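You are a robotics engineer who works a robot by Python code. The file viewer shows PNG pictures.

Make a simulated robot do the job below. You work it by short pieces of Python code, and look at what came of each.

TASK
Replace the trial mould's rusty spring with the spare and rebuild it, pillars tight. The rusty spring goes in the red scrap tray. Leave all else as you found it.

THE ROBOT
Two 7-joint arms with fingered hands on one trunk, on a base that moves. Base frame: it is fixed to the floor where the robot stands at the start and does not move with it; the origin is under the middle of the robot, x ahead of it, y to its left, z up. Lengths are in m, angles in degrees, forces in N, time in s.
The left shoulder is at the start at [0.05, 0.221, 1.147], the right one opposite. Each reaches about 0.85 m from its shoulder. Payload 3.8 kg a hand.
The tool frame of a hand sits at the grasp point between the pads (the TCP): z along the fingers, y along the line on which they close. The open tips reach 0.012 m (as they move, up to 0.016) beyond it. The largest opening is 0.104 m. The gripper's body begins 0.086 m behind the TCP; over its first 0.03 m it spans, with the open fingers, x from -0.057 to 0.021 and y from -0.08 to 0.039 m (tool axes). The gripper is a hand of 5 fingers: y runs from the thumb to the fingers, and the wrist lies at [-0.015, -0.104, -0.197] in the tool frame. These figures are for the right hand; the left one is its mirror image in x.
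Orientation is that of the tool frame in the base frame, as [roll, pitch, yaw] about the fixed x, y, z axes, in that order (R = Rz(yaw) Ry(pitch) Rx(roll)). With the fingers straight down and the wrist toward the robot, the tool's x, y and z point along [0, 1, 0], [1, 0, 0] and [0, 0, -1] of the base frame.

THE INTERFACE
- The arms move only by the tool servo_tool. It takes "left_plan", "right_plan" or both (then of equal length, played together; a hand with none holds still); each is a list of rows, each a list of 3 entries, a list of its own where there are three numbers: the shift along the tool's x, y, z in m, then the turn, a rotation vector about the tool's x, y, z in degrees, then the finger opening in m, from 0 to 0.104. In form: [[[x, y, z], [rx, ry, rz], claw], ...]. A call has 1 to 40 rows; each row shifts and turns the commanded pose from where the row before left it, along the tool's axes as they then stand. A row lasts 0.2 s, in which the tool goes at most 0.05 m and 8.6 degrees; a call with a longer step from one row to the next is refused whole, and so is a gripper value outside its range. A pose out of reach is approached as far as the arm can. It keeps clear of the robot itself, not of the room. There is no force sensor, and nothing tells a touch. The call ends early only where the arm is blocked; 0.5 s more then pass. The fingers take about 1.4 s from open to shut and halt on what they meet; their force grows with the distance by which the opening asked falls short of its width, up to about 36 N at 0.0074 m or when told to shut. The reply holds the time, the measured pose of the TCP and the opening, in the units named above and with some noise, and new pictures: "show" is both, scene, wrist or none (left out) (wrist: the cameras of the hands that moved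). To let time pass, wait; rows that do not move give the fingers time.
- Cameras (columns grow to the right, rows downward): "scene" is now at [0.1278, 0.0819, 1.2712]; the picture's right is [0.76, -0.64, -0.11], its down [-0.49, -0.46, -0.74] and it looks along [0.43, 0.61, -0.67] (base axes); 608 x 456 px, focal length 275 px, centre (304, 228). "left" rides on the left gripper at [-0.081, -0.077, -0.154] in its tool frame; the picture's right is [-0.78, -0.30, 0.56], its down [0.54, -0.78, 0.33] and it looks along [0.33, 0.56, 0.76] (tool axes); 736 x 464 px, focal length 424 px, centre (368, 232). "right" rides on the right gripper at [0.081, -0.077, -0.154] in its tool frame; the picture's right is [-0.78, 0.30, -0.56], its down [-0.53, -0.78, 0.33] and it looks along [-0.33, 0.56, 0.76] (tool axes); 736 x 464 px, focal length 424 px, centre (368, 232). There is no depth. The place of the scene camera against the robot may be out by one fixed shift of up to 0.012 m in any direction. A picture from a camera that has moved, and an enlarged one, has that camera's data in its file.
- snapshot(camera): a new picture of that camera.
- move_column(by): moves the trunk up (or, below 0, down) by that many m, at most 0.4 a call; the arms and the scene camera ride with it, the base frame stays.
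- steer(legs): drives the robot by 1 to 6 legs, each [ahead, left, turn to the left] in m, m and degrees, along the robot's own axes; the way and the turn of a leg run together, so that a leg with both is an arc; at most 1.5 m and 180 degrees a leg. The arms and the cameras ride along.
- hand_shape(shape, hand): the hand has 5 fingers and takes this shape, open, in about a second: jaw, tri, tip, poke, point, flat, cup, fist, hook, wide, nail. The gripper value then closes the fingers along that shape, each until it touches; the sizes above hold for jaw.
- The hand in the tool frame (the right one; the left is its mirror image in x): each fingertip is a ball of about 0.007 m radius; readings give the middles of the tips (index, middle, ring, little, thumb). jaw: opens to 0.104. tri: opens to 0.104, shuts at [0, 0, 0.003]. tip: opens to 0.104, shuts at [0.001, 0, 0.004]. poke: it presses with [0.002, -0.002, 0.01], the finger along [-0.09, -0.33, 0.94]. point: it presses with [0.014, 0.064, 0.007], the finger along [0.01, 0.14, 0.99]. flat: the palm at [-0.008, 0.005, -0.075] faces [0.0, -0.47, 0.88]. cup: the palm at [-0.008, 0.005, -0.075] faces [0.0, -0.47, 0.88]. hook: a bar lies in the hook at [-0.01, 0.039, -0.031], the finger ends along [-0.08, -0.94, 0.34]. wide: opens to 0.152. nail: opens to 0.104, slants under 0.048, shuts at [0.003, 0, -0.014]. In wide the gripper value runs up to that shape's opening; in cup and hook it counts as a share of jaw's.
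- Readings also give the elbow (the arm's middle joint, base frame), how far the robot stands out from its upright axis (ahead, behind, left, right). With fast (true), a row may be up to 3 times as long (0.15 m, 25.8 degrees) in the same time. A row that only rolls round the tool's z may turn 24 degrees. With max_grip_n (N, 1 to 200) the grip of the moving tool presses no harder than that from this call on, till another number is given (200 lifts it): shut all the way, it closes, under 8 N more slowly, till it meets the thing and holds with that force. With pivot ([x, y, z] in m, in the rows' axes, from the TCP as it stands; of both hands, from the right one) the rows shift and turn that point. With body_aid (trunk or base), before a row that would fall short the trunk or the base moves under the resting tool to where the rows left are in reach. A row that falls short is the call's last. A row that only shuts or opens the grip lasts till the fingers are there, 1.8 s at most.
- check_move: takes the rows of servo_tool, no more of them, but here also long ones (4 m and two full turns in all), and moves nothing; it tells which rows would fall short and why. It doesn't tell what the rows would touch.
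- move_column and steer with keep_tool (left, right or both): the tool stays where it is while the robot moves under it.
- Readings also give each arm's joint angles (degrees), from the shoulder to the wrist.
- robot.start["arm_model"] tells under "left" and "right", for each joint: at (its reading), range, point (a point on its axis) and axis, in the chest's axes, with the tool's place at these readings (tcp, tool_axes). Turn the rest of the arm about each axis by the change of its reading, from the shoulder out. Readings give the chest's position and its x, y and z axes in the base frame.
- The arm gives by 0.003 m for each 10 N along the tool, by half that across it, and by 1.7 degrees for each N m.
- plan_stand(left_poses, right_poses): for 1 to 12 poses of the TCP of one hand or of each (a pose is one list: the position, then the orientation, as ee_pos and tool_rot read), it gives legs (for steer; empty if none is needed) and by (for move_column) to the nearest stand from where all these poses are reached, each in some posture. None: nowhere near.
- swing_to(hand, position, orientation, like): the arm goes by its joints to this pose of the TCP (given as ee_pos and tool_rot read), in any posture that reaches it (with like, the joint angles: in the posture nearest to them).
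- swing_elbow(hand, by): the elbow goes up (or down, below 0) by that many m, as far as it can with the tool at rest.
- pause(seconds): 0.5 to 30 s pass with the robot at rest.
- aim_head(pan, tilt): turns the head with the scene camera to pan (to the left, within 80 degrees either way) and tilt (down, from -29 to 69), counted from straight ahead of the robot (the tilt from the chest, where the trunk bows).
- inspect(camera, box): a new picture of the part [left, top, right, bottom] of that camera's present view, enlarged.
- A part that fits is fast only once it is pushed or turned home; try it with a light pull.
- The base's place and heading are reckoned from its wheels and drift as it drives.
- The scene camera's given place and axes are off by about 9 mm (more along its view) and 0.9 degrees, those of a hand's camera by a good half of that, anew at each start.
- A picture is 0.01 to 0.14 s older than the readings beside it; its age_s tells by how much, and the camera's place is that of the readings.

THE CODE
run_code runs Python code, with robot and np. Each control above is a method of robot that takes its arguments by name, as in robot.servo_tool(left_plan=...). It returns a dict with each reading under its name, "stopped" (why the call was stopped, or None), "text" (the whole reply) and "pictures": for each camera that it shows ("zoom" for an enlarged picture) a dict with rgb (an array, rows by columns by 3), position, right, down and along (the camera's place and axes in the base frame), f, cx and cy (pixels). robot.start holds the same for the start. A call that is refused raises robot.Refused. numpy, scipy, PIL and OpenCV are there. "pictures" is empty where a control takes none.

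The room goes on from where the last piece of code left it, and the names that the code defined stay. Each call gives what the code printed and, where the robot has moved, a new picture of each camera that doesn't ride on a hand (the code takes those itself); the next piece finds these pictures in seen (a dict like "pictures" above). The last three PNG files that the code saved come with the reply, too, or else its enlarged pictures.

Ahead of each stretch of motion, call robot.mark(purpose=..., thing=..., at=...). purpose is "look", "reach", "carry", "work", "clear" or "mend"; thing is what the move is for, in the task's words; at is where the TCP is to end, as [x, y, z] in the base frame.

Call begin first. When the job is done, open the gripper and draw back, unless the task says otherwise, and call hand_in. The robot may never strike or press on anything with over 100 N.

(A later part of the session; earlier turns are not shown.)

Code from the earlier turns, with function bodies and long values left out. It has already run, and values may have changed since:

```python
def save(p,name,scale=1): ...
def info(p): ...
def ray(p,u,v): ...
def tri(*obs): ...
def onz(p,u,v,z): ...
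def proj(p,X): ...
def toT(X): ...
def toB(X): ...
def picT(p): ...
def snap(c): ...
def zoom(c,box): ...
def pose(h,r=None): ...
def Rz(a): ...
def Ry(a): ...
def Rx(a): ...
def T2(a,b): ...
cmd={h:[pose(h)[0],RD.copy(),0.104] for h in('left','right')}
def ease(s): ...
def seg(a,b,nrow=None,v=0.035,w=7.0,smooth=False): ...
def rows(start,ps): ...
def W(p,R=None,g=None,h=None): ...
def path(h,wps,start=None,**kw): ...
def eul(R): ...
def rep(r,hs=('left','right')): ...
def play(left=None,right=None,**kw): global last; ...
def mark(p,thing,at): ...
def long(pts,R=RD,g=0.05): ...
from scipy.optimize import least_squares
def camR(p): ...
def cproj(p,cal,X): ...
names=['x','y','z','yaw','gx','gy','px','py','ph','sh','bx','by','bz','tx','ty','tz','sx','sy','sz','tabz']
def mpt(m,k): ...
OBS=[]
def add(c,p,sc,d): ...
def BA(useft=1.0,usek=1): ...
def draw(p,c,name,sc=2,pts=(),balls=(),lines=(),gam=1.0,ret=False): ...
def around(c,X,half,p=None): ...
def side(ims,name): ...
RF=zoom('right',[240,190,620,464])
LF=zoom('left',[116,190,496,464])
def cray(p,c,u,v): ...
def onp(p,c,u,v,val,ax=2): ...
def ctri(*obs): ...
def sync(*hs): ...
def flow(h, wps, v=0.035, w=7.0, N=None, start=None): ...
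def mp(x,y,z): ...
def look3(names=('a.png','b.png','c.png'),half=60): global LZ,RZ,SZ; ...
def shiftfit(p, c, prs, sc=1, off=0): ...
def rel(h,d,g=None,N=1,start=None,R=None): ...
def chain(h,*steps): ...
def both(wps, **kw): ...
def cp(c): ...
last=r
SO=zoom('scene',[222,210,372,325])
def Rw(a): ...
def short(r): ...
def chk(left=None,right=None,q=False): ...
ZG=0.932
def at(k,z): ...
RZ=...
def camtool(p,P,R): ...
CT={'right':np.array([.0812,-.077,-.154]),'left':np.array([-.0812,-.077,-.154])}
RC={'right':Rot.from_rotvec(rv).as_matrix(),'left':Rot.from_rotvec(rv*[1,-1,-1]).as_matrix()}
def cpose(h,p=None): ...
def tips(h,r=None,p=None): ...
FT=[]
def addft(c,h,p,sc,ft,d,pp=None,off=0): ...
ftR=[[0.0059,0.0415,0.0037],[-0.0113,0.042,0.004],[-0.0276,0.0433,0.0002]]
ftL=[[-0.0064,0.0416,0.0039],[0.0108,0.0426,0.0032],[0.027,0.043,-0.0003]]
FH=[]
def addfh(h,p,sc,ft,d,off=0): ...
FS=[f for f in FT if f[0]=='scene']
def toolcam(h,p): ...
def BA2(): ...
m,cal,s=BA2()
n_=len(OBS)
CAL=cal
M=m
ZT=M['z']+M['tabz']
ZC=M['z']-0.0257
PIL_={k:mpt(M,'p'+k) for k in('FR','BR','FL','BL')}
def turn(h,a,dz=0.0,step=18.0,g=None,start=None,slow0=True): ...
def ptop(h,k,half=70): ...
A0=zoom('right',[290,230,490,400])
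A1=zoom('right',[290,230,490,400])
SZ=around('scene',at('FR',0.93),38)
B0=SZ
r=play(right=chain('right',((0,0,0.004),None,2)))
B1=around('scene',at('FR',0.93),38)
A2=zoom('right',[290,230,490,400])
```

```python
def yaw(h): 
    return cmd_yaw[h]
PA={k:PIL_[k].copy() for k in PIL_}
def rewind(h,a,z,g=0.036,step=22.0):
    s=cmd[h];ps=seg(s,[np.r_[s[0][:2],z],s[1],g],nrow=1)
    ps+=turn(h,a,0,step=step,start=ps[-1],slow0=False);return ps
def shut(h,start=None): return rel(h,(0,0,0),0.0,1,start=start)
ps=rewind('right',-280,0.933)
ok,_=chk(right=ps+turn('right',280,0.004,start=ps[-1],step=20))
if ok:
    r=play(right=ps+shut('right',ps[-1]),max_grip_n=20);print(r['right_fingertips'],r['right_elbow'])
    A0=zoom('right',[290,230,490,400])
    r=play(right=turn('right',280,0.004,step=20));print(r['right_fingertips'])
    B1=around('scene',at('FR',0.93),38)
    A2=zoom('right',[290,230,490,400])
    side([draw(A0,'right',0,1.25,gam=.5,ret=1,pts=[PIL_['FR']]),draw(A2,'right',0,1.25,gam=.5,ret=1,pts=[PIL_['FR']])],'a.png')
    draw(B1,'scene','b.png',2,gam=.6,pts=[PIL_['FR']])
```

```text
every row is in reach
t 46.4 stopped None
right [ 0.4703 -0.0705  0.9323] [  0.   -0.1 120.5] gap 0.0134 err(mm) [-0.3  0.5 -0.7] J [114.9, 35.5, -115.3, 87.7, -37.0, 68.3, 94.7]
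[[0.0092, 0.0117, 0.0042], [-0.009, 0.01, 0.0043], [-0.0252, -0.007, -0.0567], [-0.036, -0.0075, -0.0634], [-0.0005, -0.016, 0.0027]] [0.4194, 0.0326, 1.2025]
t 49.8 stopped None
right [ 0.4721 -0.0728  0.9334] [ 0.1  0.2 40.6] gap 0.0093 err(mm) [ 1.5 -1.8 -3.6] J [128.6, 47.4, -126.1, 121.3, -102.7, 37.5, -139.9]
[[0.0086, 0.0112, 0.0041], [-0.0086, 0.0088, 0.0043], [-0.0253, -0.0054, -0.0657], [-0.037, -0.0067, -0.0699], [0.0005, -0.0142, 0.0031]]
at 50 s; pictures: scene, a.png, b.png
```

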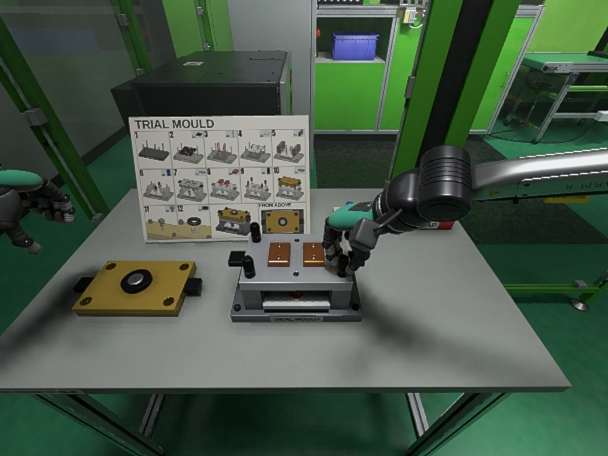

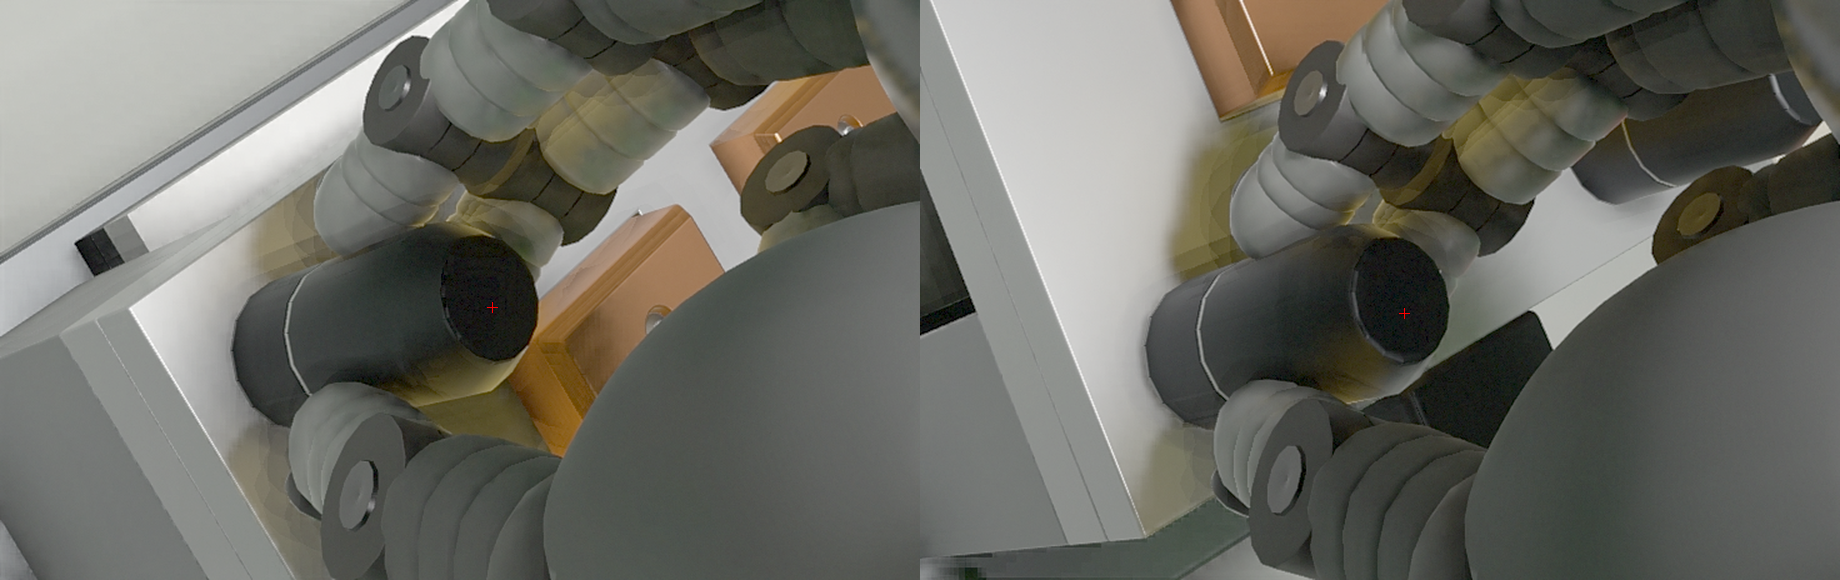

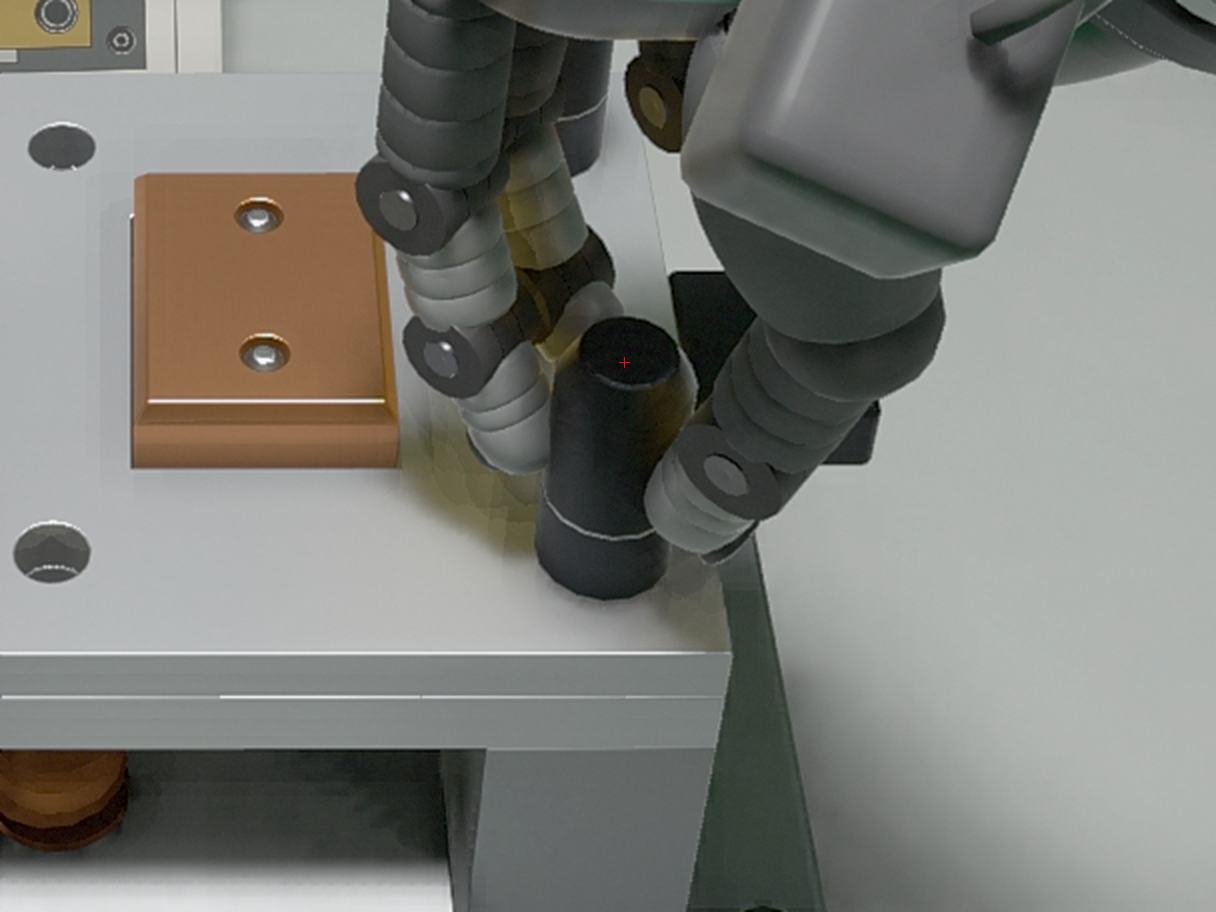

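```python
ps=rewind('right',-320,0.933)
ok,_=chk(right=ps+turn('right',320,0.004,start=ps[-1],step=22))
if ok:
    r=play(right=ps+shut('right',ps[-1]));print(r['right_fingertips'],r['right_elbow'])
    A0=zoom('right',[290,230,490,400])
    r=play(right=turn('right',320,0.004,step=22));print(r['right_fingertips'])
    B1=around('scene',at('FR',0.93),38)
    A2=zoom('right',[290,230,490,400])
    side([draw(A0,'right',0,1.25,gam=.5,ret=1,pts=[PIL_['FR']]),draw(A2,'right',0,1.25,gam=.5,ret=1,pts=[PIL_['FR']])],'a.png')
    draw(B1,'scene','b.png',2,gam=.6,pts=[PIL_['FR']])
```

```text
every row is in reach
t 55.1 stopped None
right [ 0.4711 -0.0726  0.9331] [-0.1  0.  80.5] gap 0.0112 err(mm) [ 0.5 -1.6  0.1] J [127.5, 43.5, -128.6, 106.7, -46.7, 37.6, 135.4]
[[0.0093, 0.0127, 0.0043], [-0.0083, 0.01, 0.0039], [-0.0246, -0.0072, -0.0566], [-0.036, -0.008, -0.0645], [0.0005, -0.0142, 0.0031]] [0.3954, -0.0153, 1.2432]
t 58.8 stopped None
right [ 0.4701 -0.072   0.9354] [-0.2  0.1 40.4] gap 0.0087 err(mm) [-0.5 -1.  -1.6] J [127.6, 48.0, -124.7, 121.7, -103.7, 38.8, -139.4]
[[0.0089, 0.0109, 0.0044], [-0.0083, 0.01, 0.0039], [-0.0252, -0.0052, -0.0663], [-0.037, -0.0058, -0.0711], [0.0005, -0.0142, 0.0031]]
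at 59 s; pictures: scene, a.png, b.png
```

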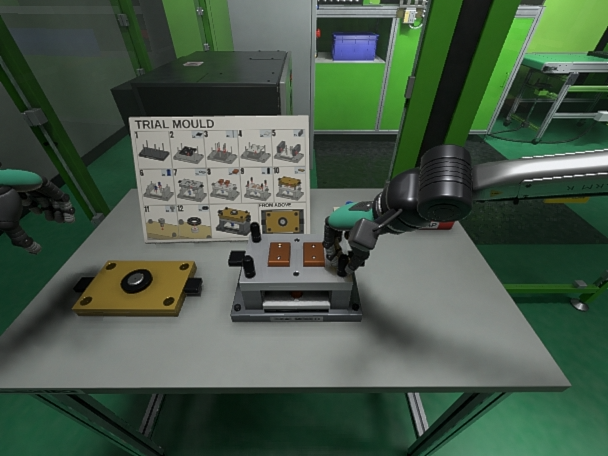

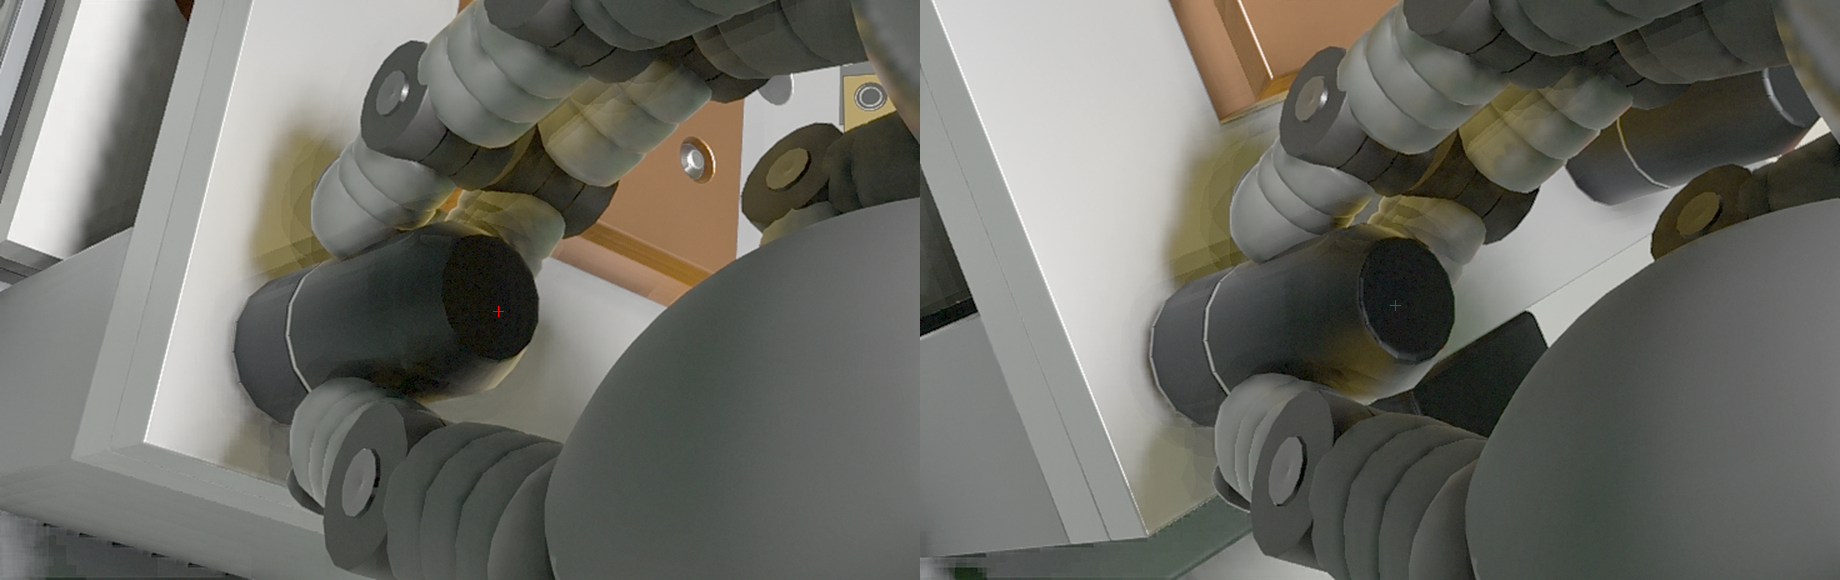

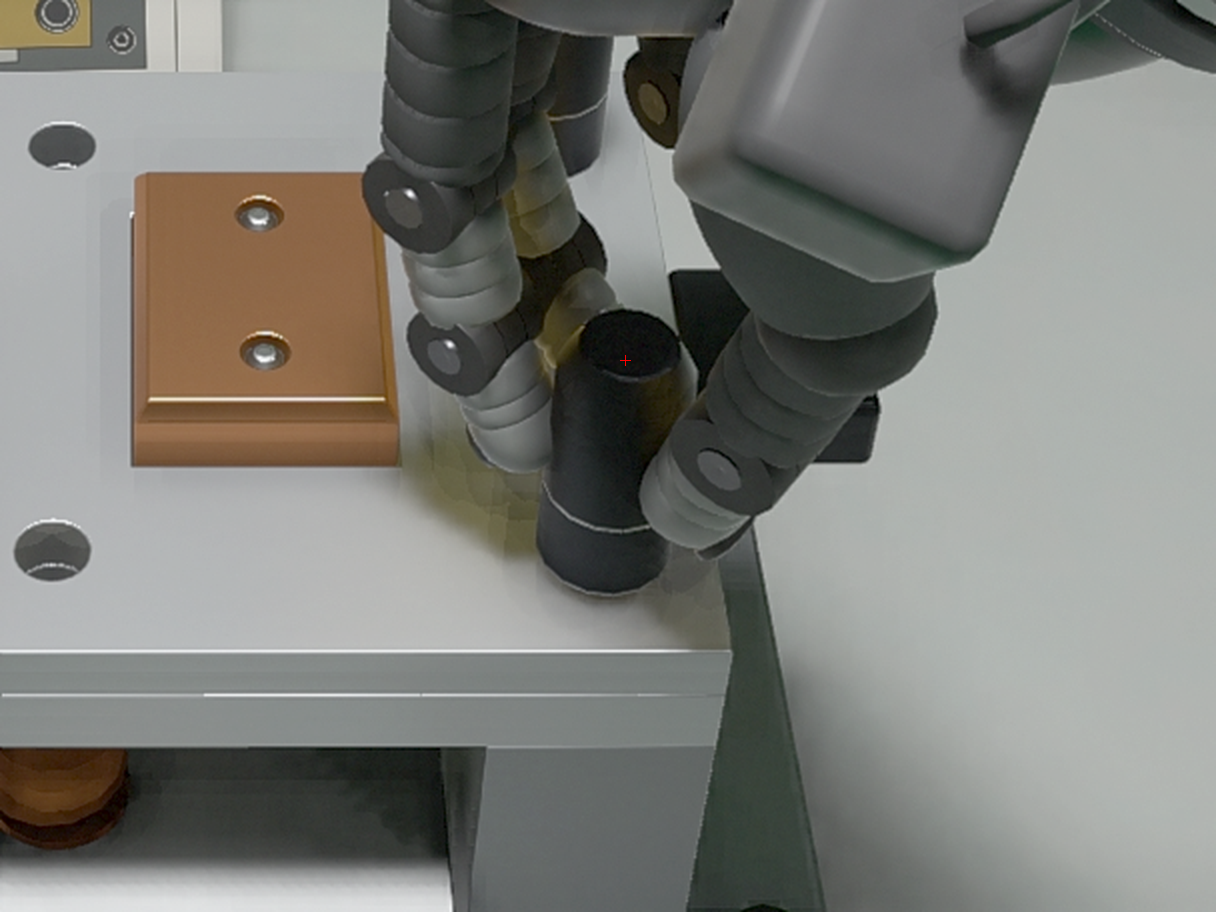

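```python
r=play(right=chain('right',((0,0,0.004),None,2)))
B1=around('scene',at('FR',0.93),38)
A3=zoom('right',[290,230,490,400])
side([draw(A2,'right',0,1.25,gam=.5,ret=1,pts=[PIL_['FR']]),draw(A3,'right',0,1.25,gam=.5,ret=1,pts=[PIL_['FR']])],'a.png')
draw(B1,'scene','b.png',2,gam=.6,pts=[PIL_['FR']])
```

```text
t 59.5 stopped None
right [ 0.4703 -0.073   0.937 ] [-0.1  0.1 40.3] gap 0.0083 err(mm) [-0.3 -2.  -4. ] J [127.7, 48.0, -124.6, 121.7, -103.4, 38.9, -139.5]
at 59 s; pictures: scene, a.png, b.png
```

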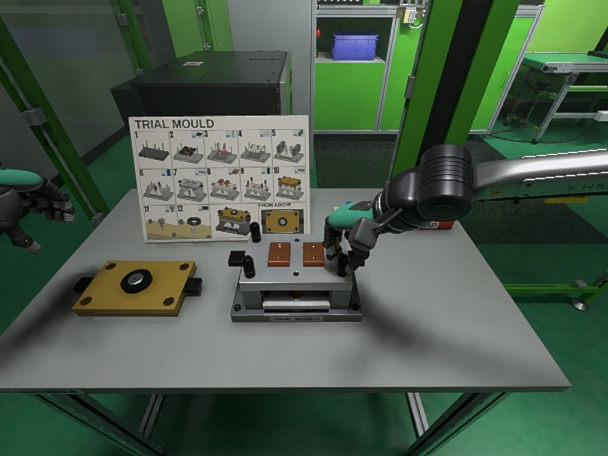

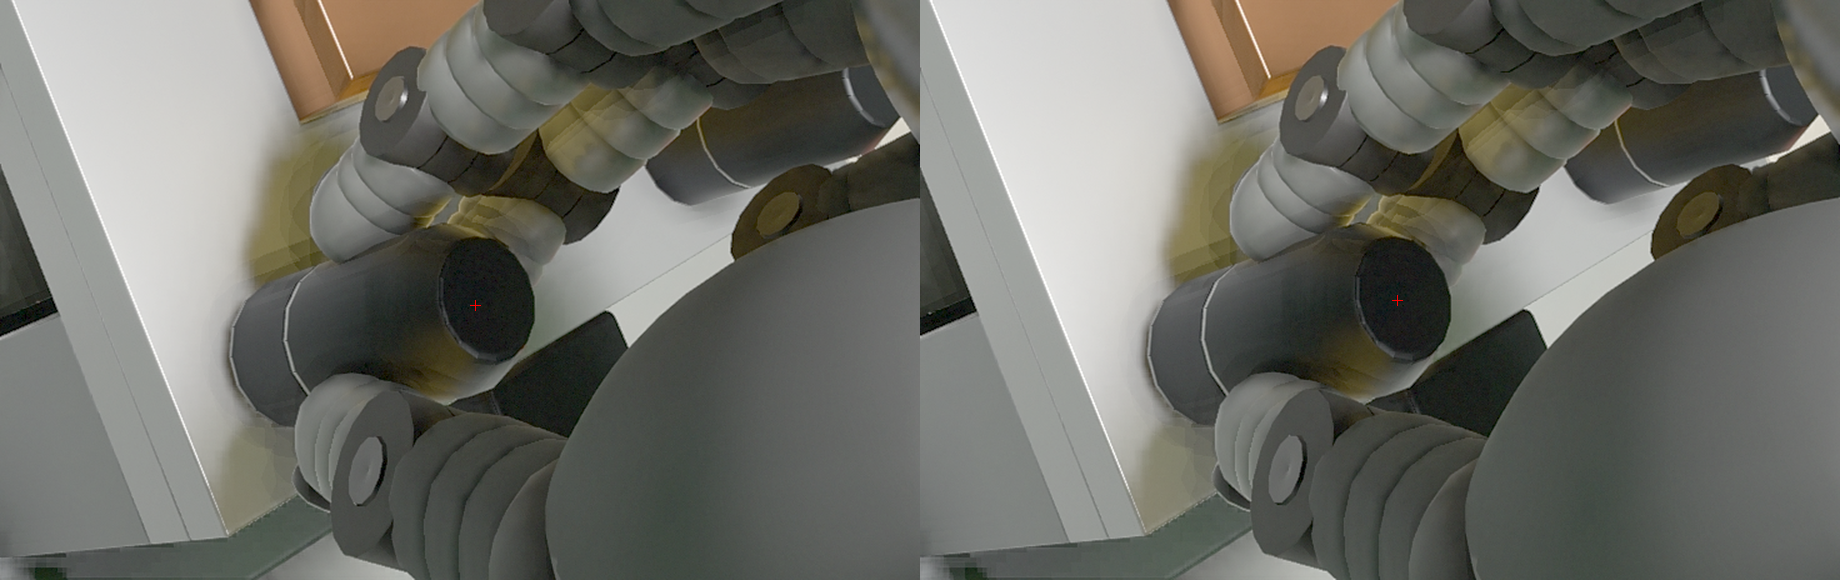

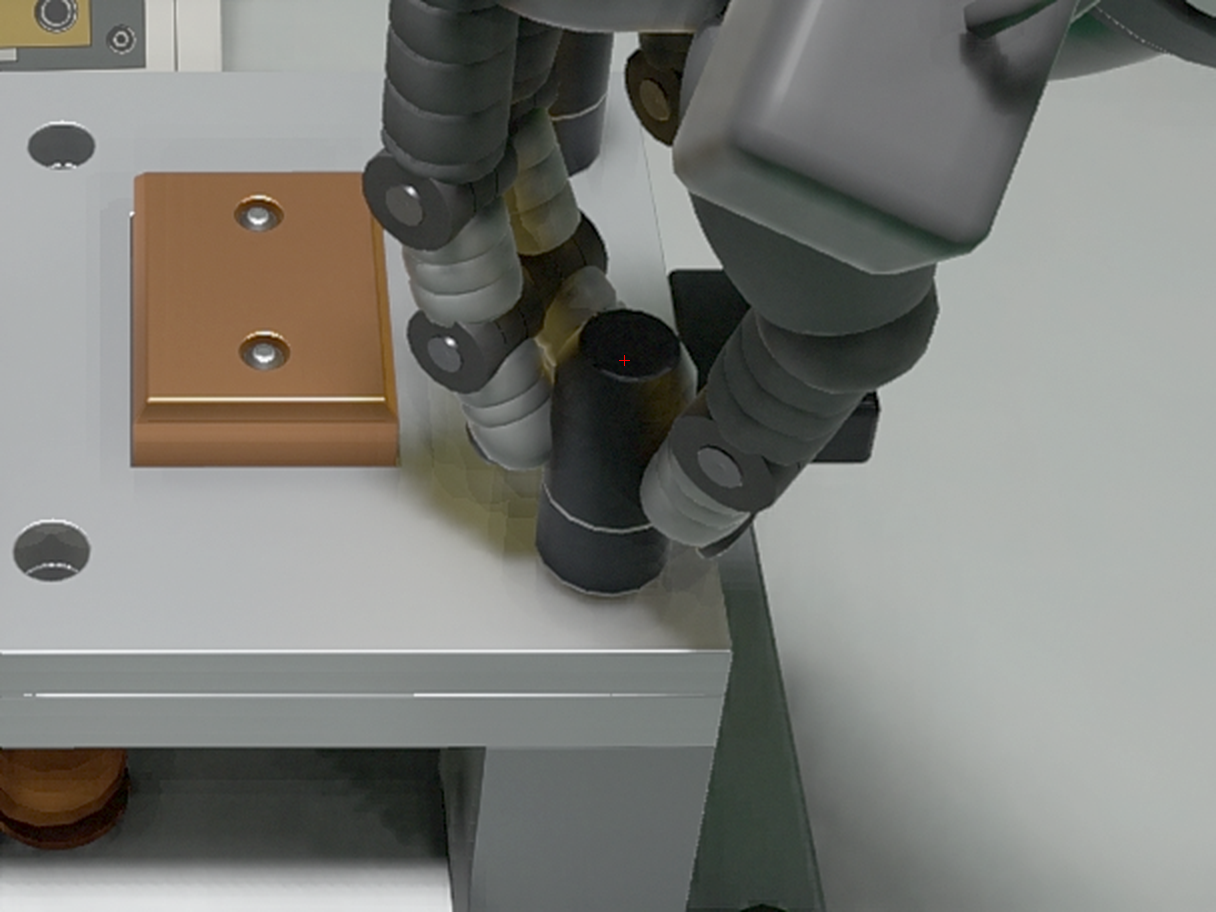

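```python
from scipy.ndimage import map_coordinates,gaussian_filter1d
def prof(p,c,pts):
    uv=cproj(p,CAL[c],np.array(pts));g=np.asarray(p['rgb']).astype(float).mean(2)
    return map_coordinates(g,[uv[:,1]-.5,uv[:,0]-.5],order=1)
def ringz(p,k):
    # height of the pillar's light ring over the core plate's top, seen from the head
    zs=np.arange(ZC+0.006,ZC+0.026,0.0001);P=PIL_[k];o=p['position'];d=(o-P)[:2];d/=np.linalg.norm(d);tt=np.array([-d[1],d[0]])
    a=np.mean([prof(p,'scene',[np.r_[P[:2]+0.0093*(d*np.cos(s)+tt*np.sin(s)),z] for z in zs]) for s in np.linspace(-.25,.25,7)],0)
    a=gaussian_filter1d(a,1.5)-gaussian_filter1d(a,10);i=np.argmax(a[5:-5])+5
    ze=np.arange(ZC-0.004,ZC+0.004,0.0001)
    b=np.mean([prof(p,'scene',[[M['x']-M['gx'],P[1]+dy,z] for z in ze]) for dy in np.linspace(-.01,.01,9)],0)
    b=gaussian_filter1d(b,1.5)-gaussian_filter1d(b,10);j=np.argmax(b)
    return round((zs[i]-ze[j])*1000,2),round(a[i],1),round(b[j],1)
print('tight',{k:ringz(SO,k) for k in PIL_});print(ringz(B0,'FR'),ringz(B1,'FR'))
def stroke_out(h,k,a,z0,bias=0.0045,show=True):
    global B1,A2
    ps=rewind(h,-a,z0)
    play(**{h:ps+shut(h,ps[-1])})
    r=play(**{h:turn(h,a,bias,step=22)})
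    B1=around('scene',at(k,0.93),38);print('ring',ringz(B1,k))
    A2=zoom(h,[290,230,490,400] if h=='right' else [246,230,446,400])
    if show: side([draw(A2,h,0,1.25,gam=.5,ret=1,pts=[PIL_[k]]),draw(B1,'scene',0,1.27,gam=.6,pts=[PIL_[k]],ret=1)],'a.png')
stroke_out('right','FR',320,0.934)
```

```text
tight {'FR': (np.float64(13.2), np.float64(21.8), np.float64(57.7)), 'BR': (np.float64(13.6), np.float64(19.7), np.float64(57.7)), 'FL': (np.float64(13.6), np.float64(22.9), np.float64(60.3)), 'BL': (np.float64(13.9), np.float64(16.6), np.float64(60.1))}
(np.float64(14.2), np.float64(31.0), np.float64(23.6)) (np.float64(16.0), np.float64(31.0), np.float64(71.7))
t 64.5 stopped None
right [ 0.47   -0.0707  0.9335] [-0.1 -0.4 80.5] gap 0.011 err(mm) [-0.6  0.3 -0.5] J [128.1, 43.0, -129.9, 106.6, -44.9, 36.7, 133.9]
t 68.1 stopped None
right [ 0.4718 -0.0728  0.9373] [ 0.  -0.1 40.4] gap 0.0063 err(mm) [ 1.2 -1.8 -1.2] J [128.6, 48.1, -125.1, 121.9, -103.1, 38.5, -139.6]
ring (np.float64(17.4), np.float64(32.1), np.float64(67.7))
at 68 s; pictures: scene, a.png
```

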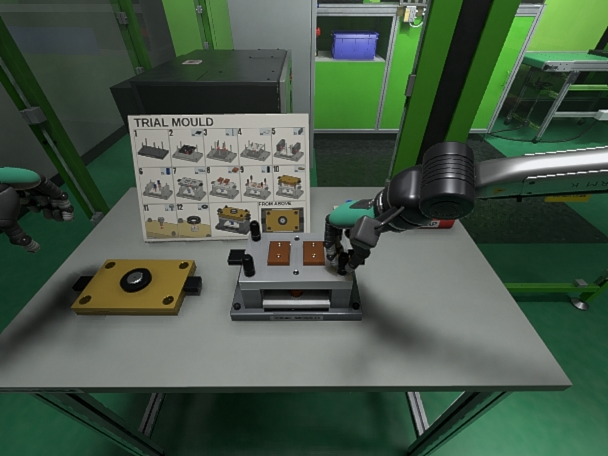

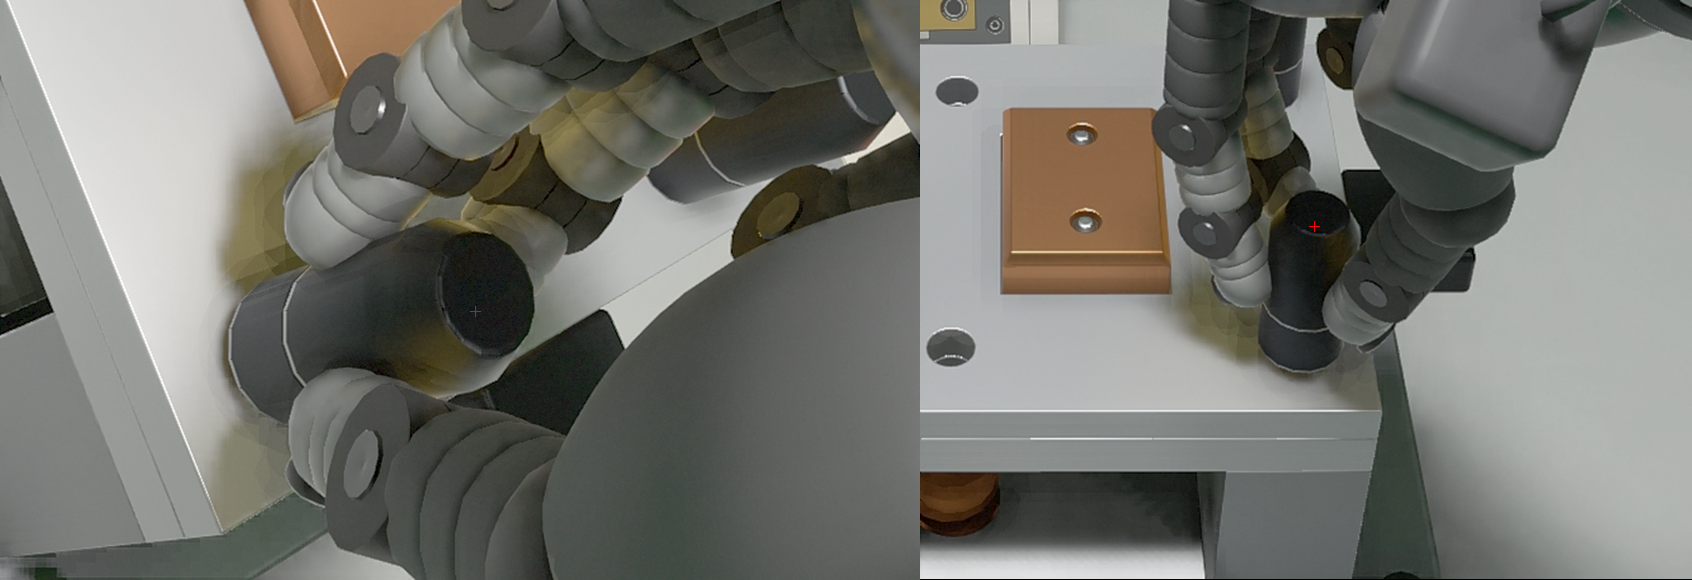

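```python
def view(h,k,name='a.png'):
    global B1,A2
    B1=around('scene',at(k,0.93),38);print('ring',ringz(B1,k),last[h+'_fingertips'])
    A2=zoom(h,[290,230,490,400] if h=='right' else [246,230,446,400])
    side([draw(A2,h,0,1.25,gam=.5,ret=1,pts=[PIL_[k]]),draw(B1,'scene',0,1.27,gam=.6,pts=[PIL_[k]],ret=1)],name)
r=play(right=chain('right',((0,0,0.004),None,2)))
view('right','FR')
```

```text
t 69.0 stopped None
right [ 0.4707 -0.0721  0.9365] [-0.   0.  40.3] gap 0.0059 err(mm) [ 0.1 -1.1 -6. ] J [128.7, 48.2, -125.0, 122.0, -102.6, 38.7, -139.9]
ring (np.float64(17.3), np.float64(27.4), np.float64(34.5)) [[0.0116, 0.0102, 0.0046], [-0.0096, 0.0098, 0.0041], [-0.0252, -0.0047, -0.0667], [-0.0369, -0.0053, -0.0704], [0.0006, -0.0144, 0.0031]]
at 69 s; pictures: scene, a.png
```

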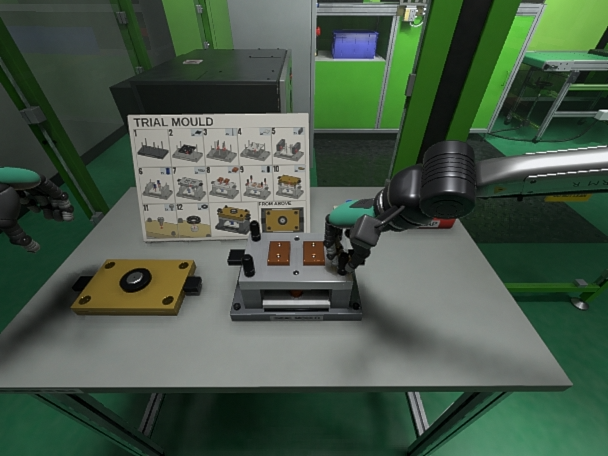

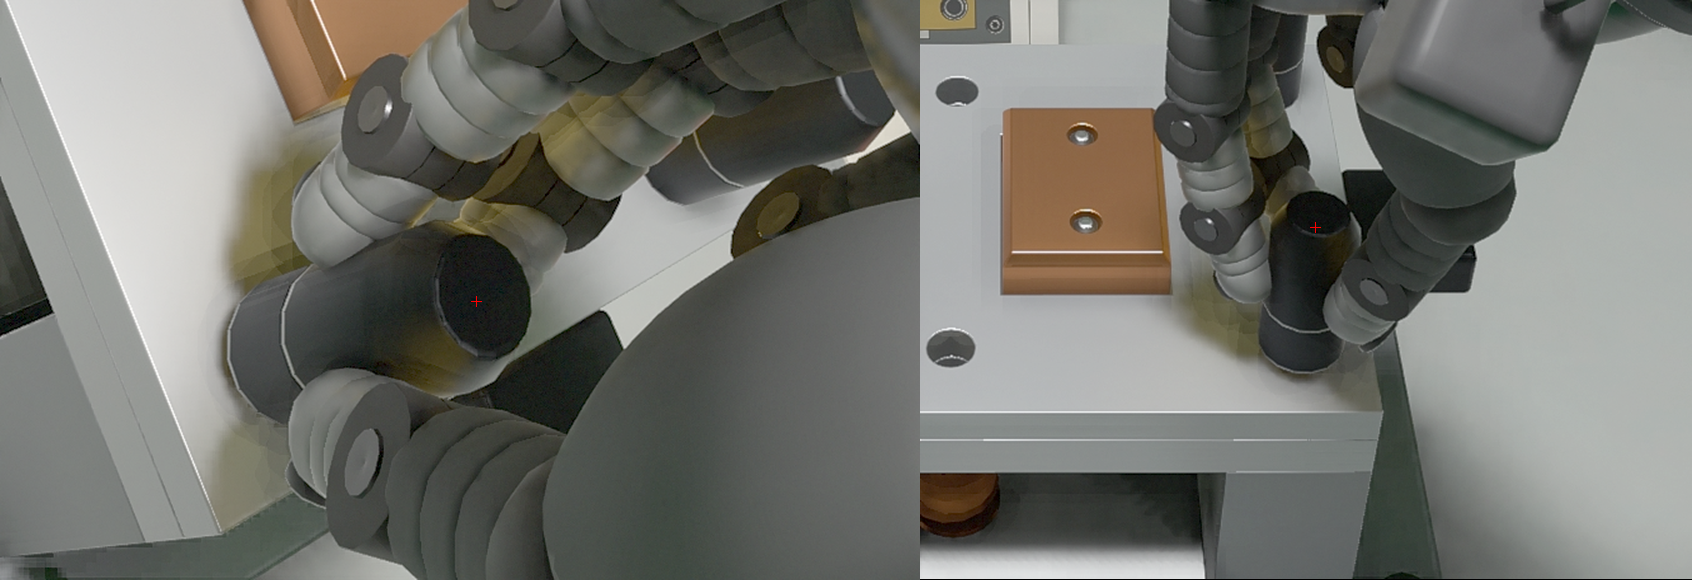

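```python
def ringz(p,k,lo=0.008,hi=0.030):
    zs=np.arange(ZC+lo,ZC+hi,0.0001);P=PIL_[k];o=p['position'];d=(o-P)[:2];d/=np.linalg.norm(d);tt=np.array([-d[1],d[0]])
    a=np.mean([prof(p,'scene',[np.r_[P[:2]+0.0093*(d*np.cos(s)+tt*np.sin(s)),z] for z in zs]) for s in np.linspace(-.25,.25,7)],0)
    a=gaussian_filter1d(a,1.5)-gaussian_filter1d(a,10);i=np.argmax(a[5:-5])+5
    ze=np.arange(ZC-0.004,ZC+0.004,0.0001)
    b=np.mean([prof(p,'scene',[[M['x']-M['gx'],P[1]+dy,z] for z in ze]) for dy in np.linspace(-.01,.01,9)],0)
    b=gaussian_filter1d(b,1.5)-gaussian_filter1d(b,10);j=np.argmax(b)
    return float(round((zs[i]-ze[j])*1000,2)),float(round(a[i],1)),float(round(b[j],1))
prev=17.3;tot=1110
for i in range(2):
    stroke_out('right','FR',320,0.932+(prev-13.3)/1000-0.001,bias=0.0055,show=False);tot+=320
    z=ringz(B1,'FR',lo=(prev-2)/1000,hi=(prev+9)/1000)[0];print('total',tot,'ring',z)
    d=z-prev;prev=z
    if d>2.0 or d<0.5:break
view('right','FR')
```

```text
t 74.4 stopped None
right [ 0.4708 -0.0716  0.9354] [-0.1 -0.1 80.6] gap 0.0111 err(mm) [ 0.2 -0.6  0.4] J [129.5, 43.0, -130.1, 106.8, -44.1, 37.4, 133.9]
t 78.0 stopped None
right [ 0.4725 -0.0728  0.9389] [-0.  -0.  40.5] gap 0.0085 err(mm) [ 1.9 -1.8 -1.6] J [127.7, 48.2, -124.2, 121.5, -102.8, 39.0, -140.3]
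ring (18.2, 32.9, 50.4)
total 1430 ring 18.2
t 83.7 stopped None
right [ 0.4694 -0.0711  0.9367] [ 0.1 -0.3 80.4] gap 0.0099 err(mm) [-1.3 -0.1  0.8] J [130.3, 42.8, -130.9, 107.2, -43.4, 36.9, 133.9]
t 87.5 stopped None
right [ 0.4706 -0.0706  0.9436] [-0.1 -0.2 40.3] gap 0.0105 err(mm) [-0.   0.4  2.2] J [128.3, 48.3, -124.2, 121.7, -102.4, 39.1, -140.2]
ring (12.0, 31.7, 39.6)
total 1750 ring 26.1
ring (12.0, 31.4, 39.8) [[0.01, 0.0086, 0.0042], [-0.0101, 0.0114, 0.0033], [-0.0255, -0.0042, -0.0653], [-0.0377, -0.0042, -0.0714], [-0.001, -0.014, 0.0019]]
at 88 s; pictures: scene, a.png
```

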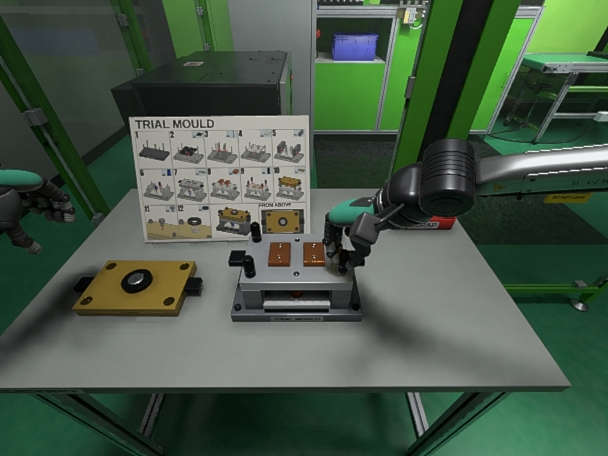

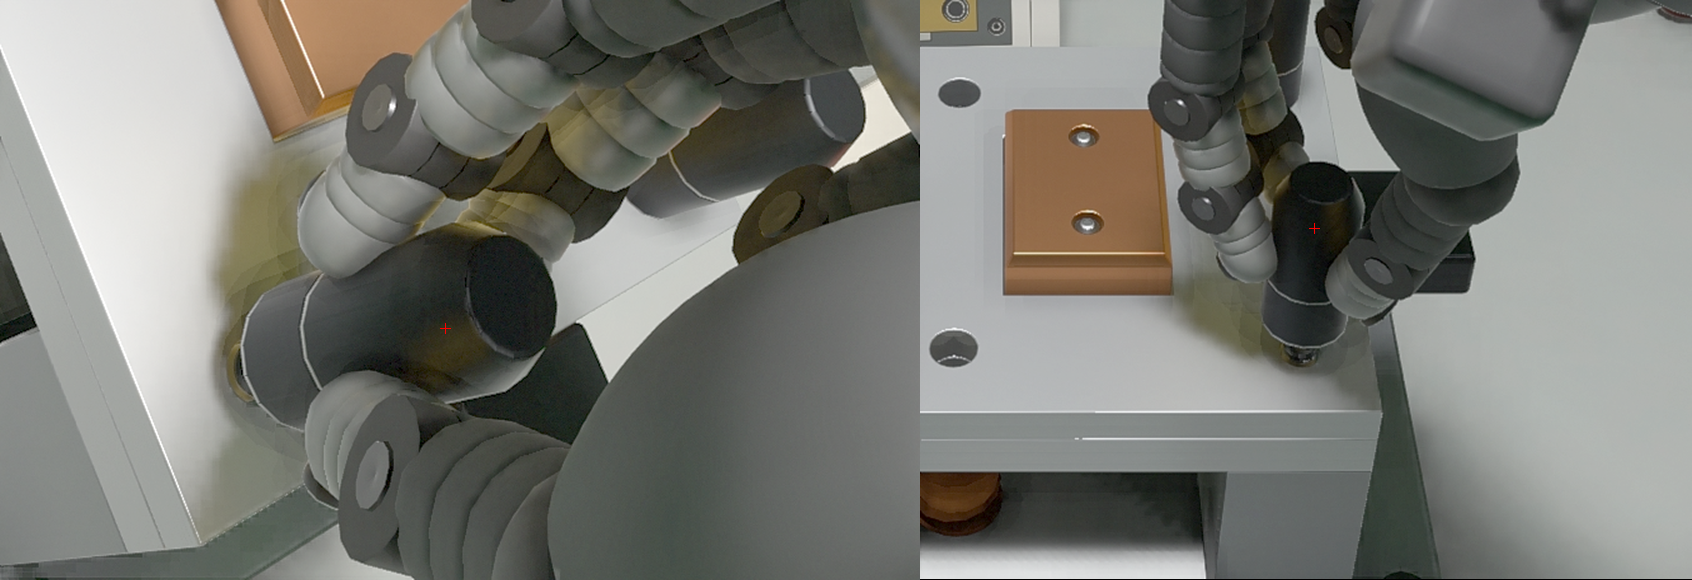

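```python
SPOT={'FR':np.array([0.38,-0.135]),'BR':np.array([0.38,-0.21]),'FL':np.array([0.38,0.155]),'BL':np.array([0.38,0.23])}
print('top',ctri((A2,'right',511/1.25,296/1.25),(B1,'scene',(1319-920)/1.27,182/1.27)),cpose('right',A2)[0],cmd['right'][0])
mark('carry','front right pillar',np.r_[SPOT['FR'],ZT+0.0223])
p0=cmd['right'][0]
ps=flow('right',[(p0+[0,0,0.022],None,None),((0.43,-0.105,0.96),Rw(30),None),((*SPOT['FR'],0.89),Rw(20),None),((*SPOT['FR'],ZT+0.034),Rw(20),None)],v=0.03)
ok,_=chk(right=ps)
if ok:
    r=play(right=ps)
    B1=around('scene',np.r_[SPOT['FR'],ZT+0.03],38);A2=zoom('right',[290,230,490,400])
    side([draw(A2,'right',0,1.25,gam=.5,ret=1,pts=[np.r_[SPOT['FR'],ZT]]),draw(B1,'scene',0,1.27,gam=.6,pts=[np.r_[SPOT['FR'],ZT]],ret=1)],'a.png')
    draw(zoom('scene',[300,230,376,287]),'scene','b.png',2,gam=.7,pts=[at('FR',ZC)])
```

```text
top (array([ 0.4613, -0.0686,  0.974 ]), [0.0004, 0.0004]) [ 0.471  -0.0695  0.9433] [ 0.4706 -0.071   0.9414]
right hand would fall short: row 6 (row 6: joint 4 at its end (1 is at the shoulder); short by 0.006 m and 1.0 degrees; another posture of the arm reaches the last pose; with body_aid the robot looks for a place from which the rows are in reach)
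at 88 s; pictures: scene
```

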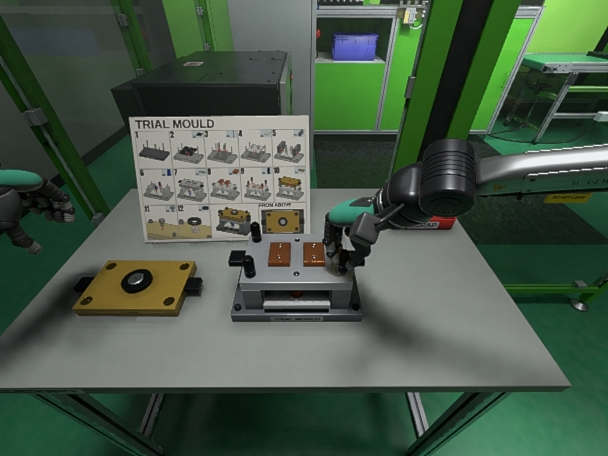

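```python
ps=flow('right',[(p0+[0,0,0.022],Rw(36),None),((0.435,-0.10,0.962),Rw(5),None),((*SPOT['FR'],0.89),Rw(-35),None),((*SPOT['FR'],ZT+0.034),Rw(-45),None)],v=0.03)
ok,_=chk(right=ps)
if ok:
    r=play(right=ps)
    B1=around('scene',np.r_[SPOT['FR'],ZT+0.03],38);A2=zoom('right',[290,230,490,400])
    side([draw(A2,'right',0,1.25,gam=.5,ret=1,pts=[np.r_[SPOT['FR'],ZT]]),draw(B1,'scene',0,1.27,gam=.6,pts=[np.r_[SPOT['FR'],ZT]],ret=1)],'a.png')
    ST=zoom('scene',[300,230,376,287]);draw(ST,'scene','b.png',2,gam=.7,pts=[at('FR',ZC)])
```

```text
every row is in reach
t 90.9 stopped None
right [ 0.3799 -0.1343  0.8374] [ -0.2  -0.1 -44.7] gap 0.009 err(mm) [-0.1  0.7  1.7] J [117.5, 29.8, -128.7, 132.7, -117.7, 89.3, -29.9]
at 91 s; pictures: scene, a.png, b.png
```

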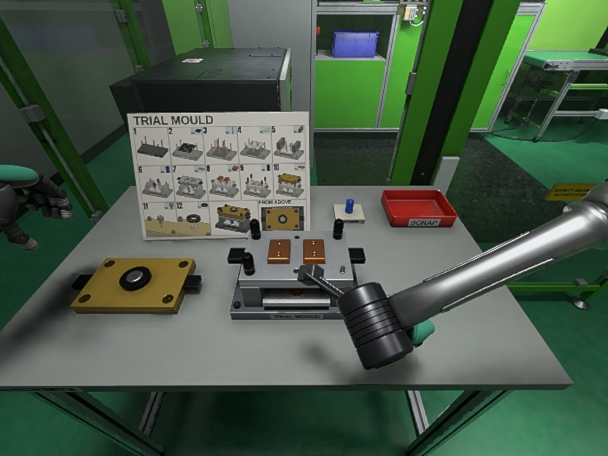

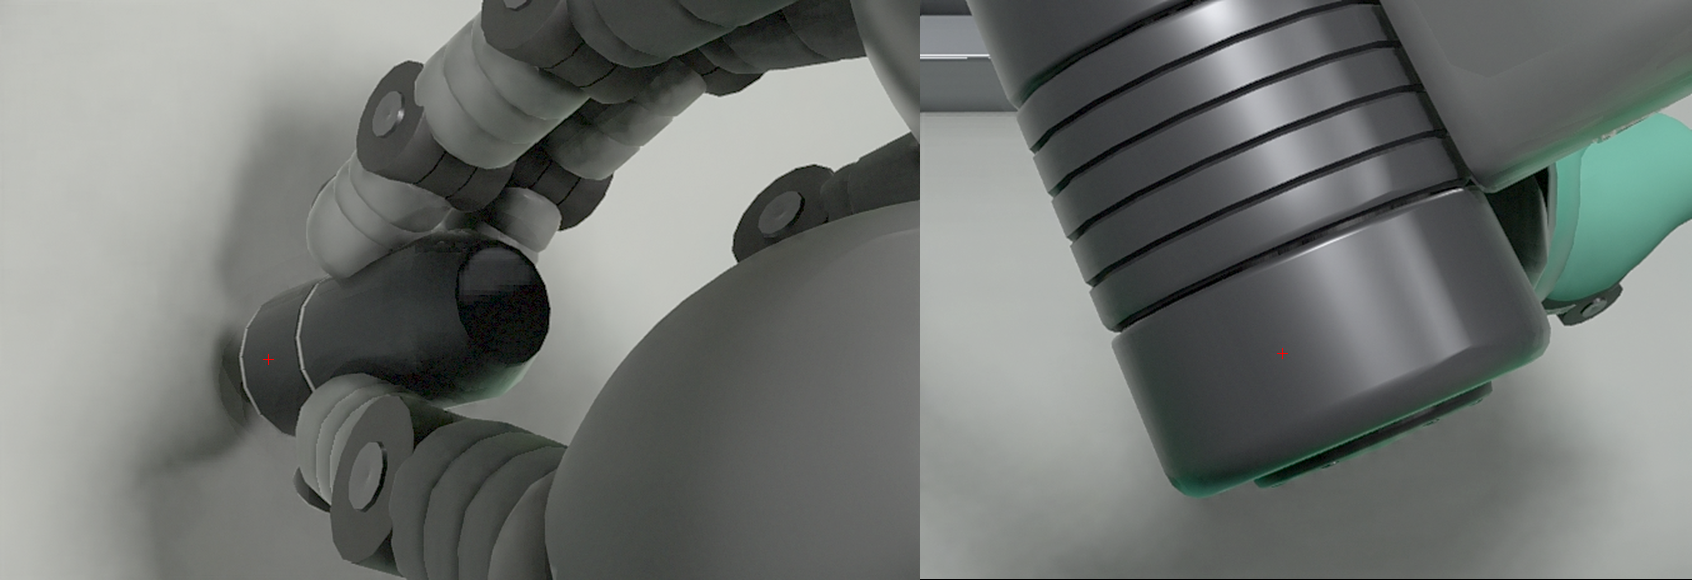

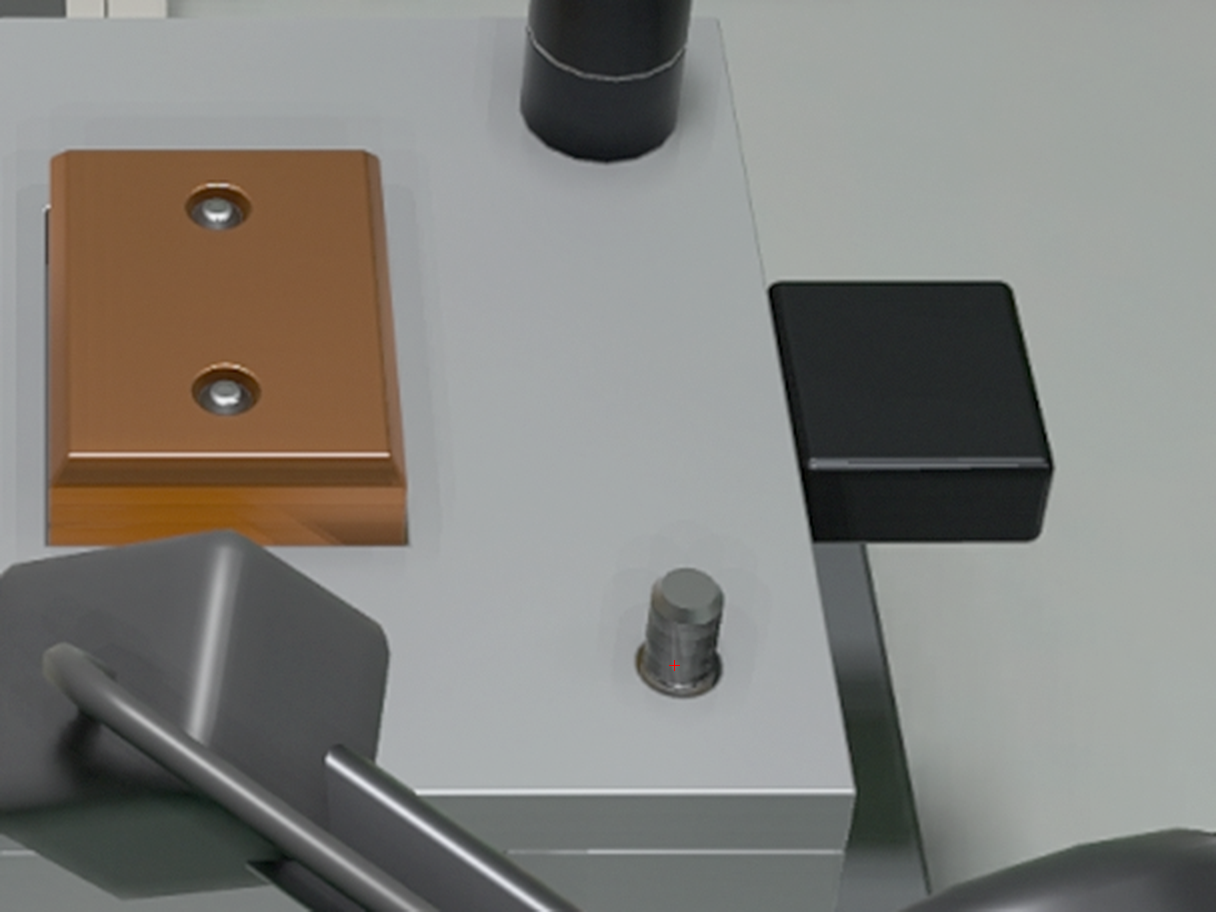

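```python
A0=A2
r=play(right=chain('right',((0,0,-0.009),None,1),((0,0,-0.005),None,2)))
A2=zoom('right',[290,230,490,400])
side([draw(A0,'right',0,1.25,gam=.5,ret=1,pts=[np.r_[SPOT['FR'],ZT]]),draw(A2,'right',0,1.25,gam=.5,ret=1,pts=[np.r_[SPOT['FR'],ZT]])],'a.png')
print(cpose('right',A2)[0])
for dz in(0,0.05,0.1):
    p=at('BR',0.932-dz)
    ps=[[cmd['right'][0]+[0,0,.15-dz],Rw(-45),.04],[p+[0,0,.06],Rw(-45),.04],[p,Rw(-45),.04]]+[[p,Rw(a),.04] for a in range(-60,-316,-15)]
    print(dz);chk(right=ps)
```

```text
t 91.9 stopped None
right [ 0.3814 -0.1336  0.8258] [ -0.1  -0.1 -44.7] gap 0.0101 err(mm) [1.4 1.4 4.1] J [116.0, 29.2, -129.8, 131.5, -119.5, 88.6, -29.4]
[ 0.3815 -0.1335  0.8253]
0
right hand would fall short: row 10, 11, 12, 13, 14 (row 10: joint 3, 6 at its end (1 is at the shoulder); short by 0.003 m and 7.0 degrees; another posture of the arm reaches the last pose; with body_aid the robot looks for a place from which the rows are in reach)
0.05
right hand would fall short: row 10, 11, 12, 13, 14, 15 (row 10: joint 3, 6 at its end (1 is at the shoulder); short by 0.003 m and 8.0 degrees; another posture of the arm reaches the last pose; with body_aid the robot looks for a place from which the rows are in reach)
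0.1
right hand would fall short: row 9, 10, 11, 12, 13, 14, 15, 16, 17, 18 (row 9: the arm is stretched; short by 0.002 m and 4.0 degrees; another posture of the arm reaches the last pose; with body_aid the robot looks for a place from which the rows are in reach)
at 92 s; pictures: scene, a.png
```

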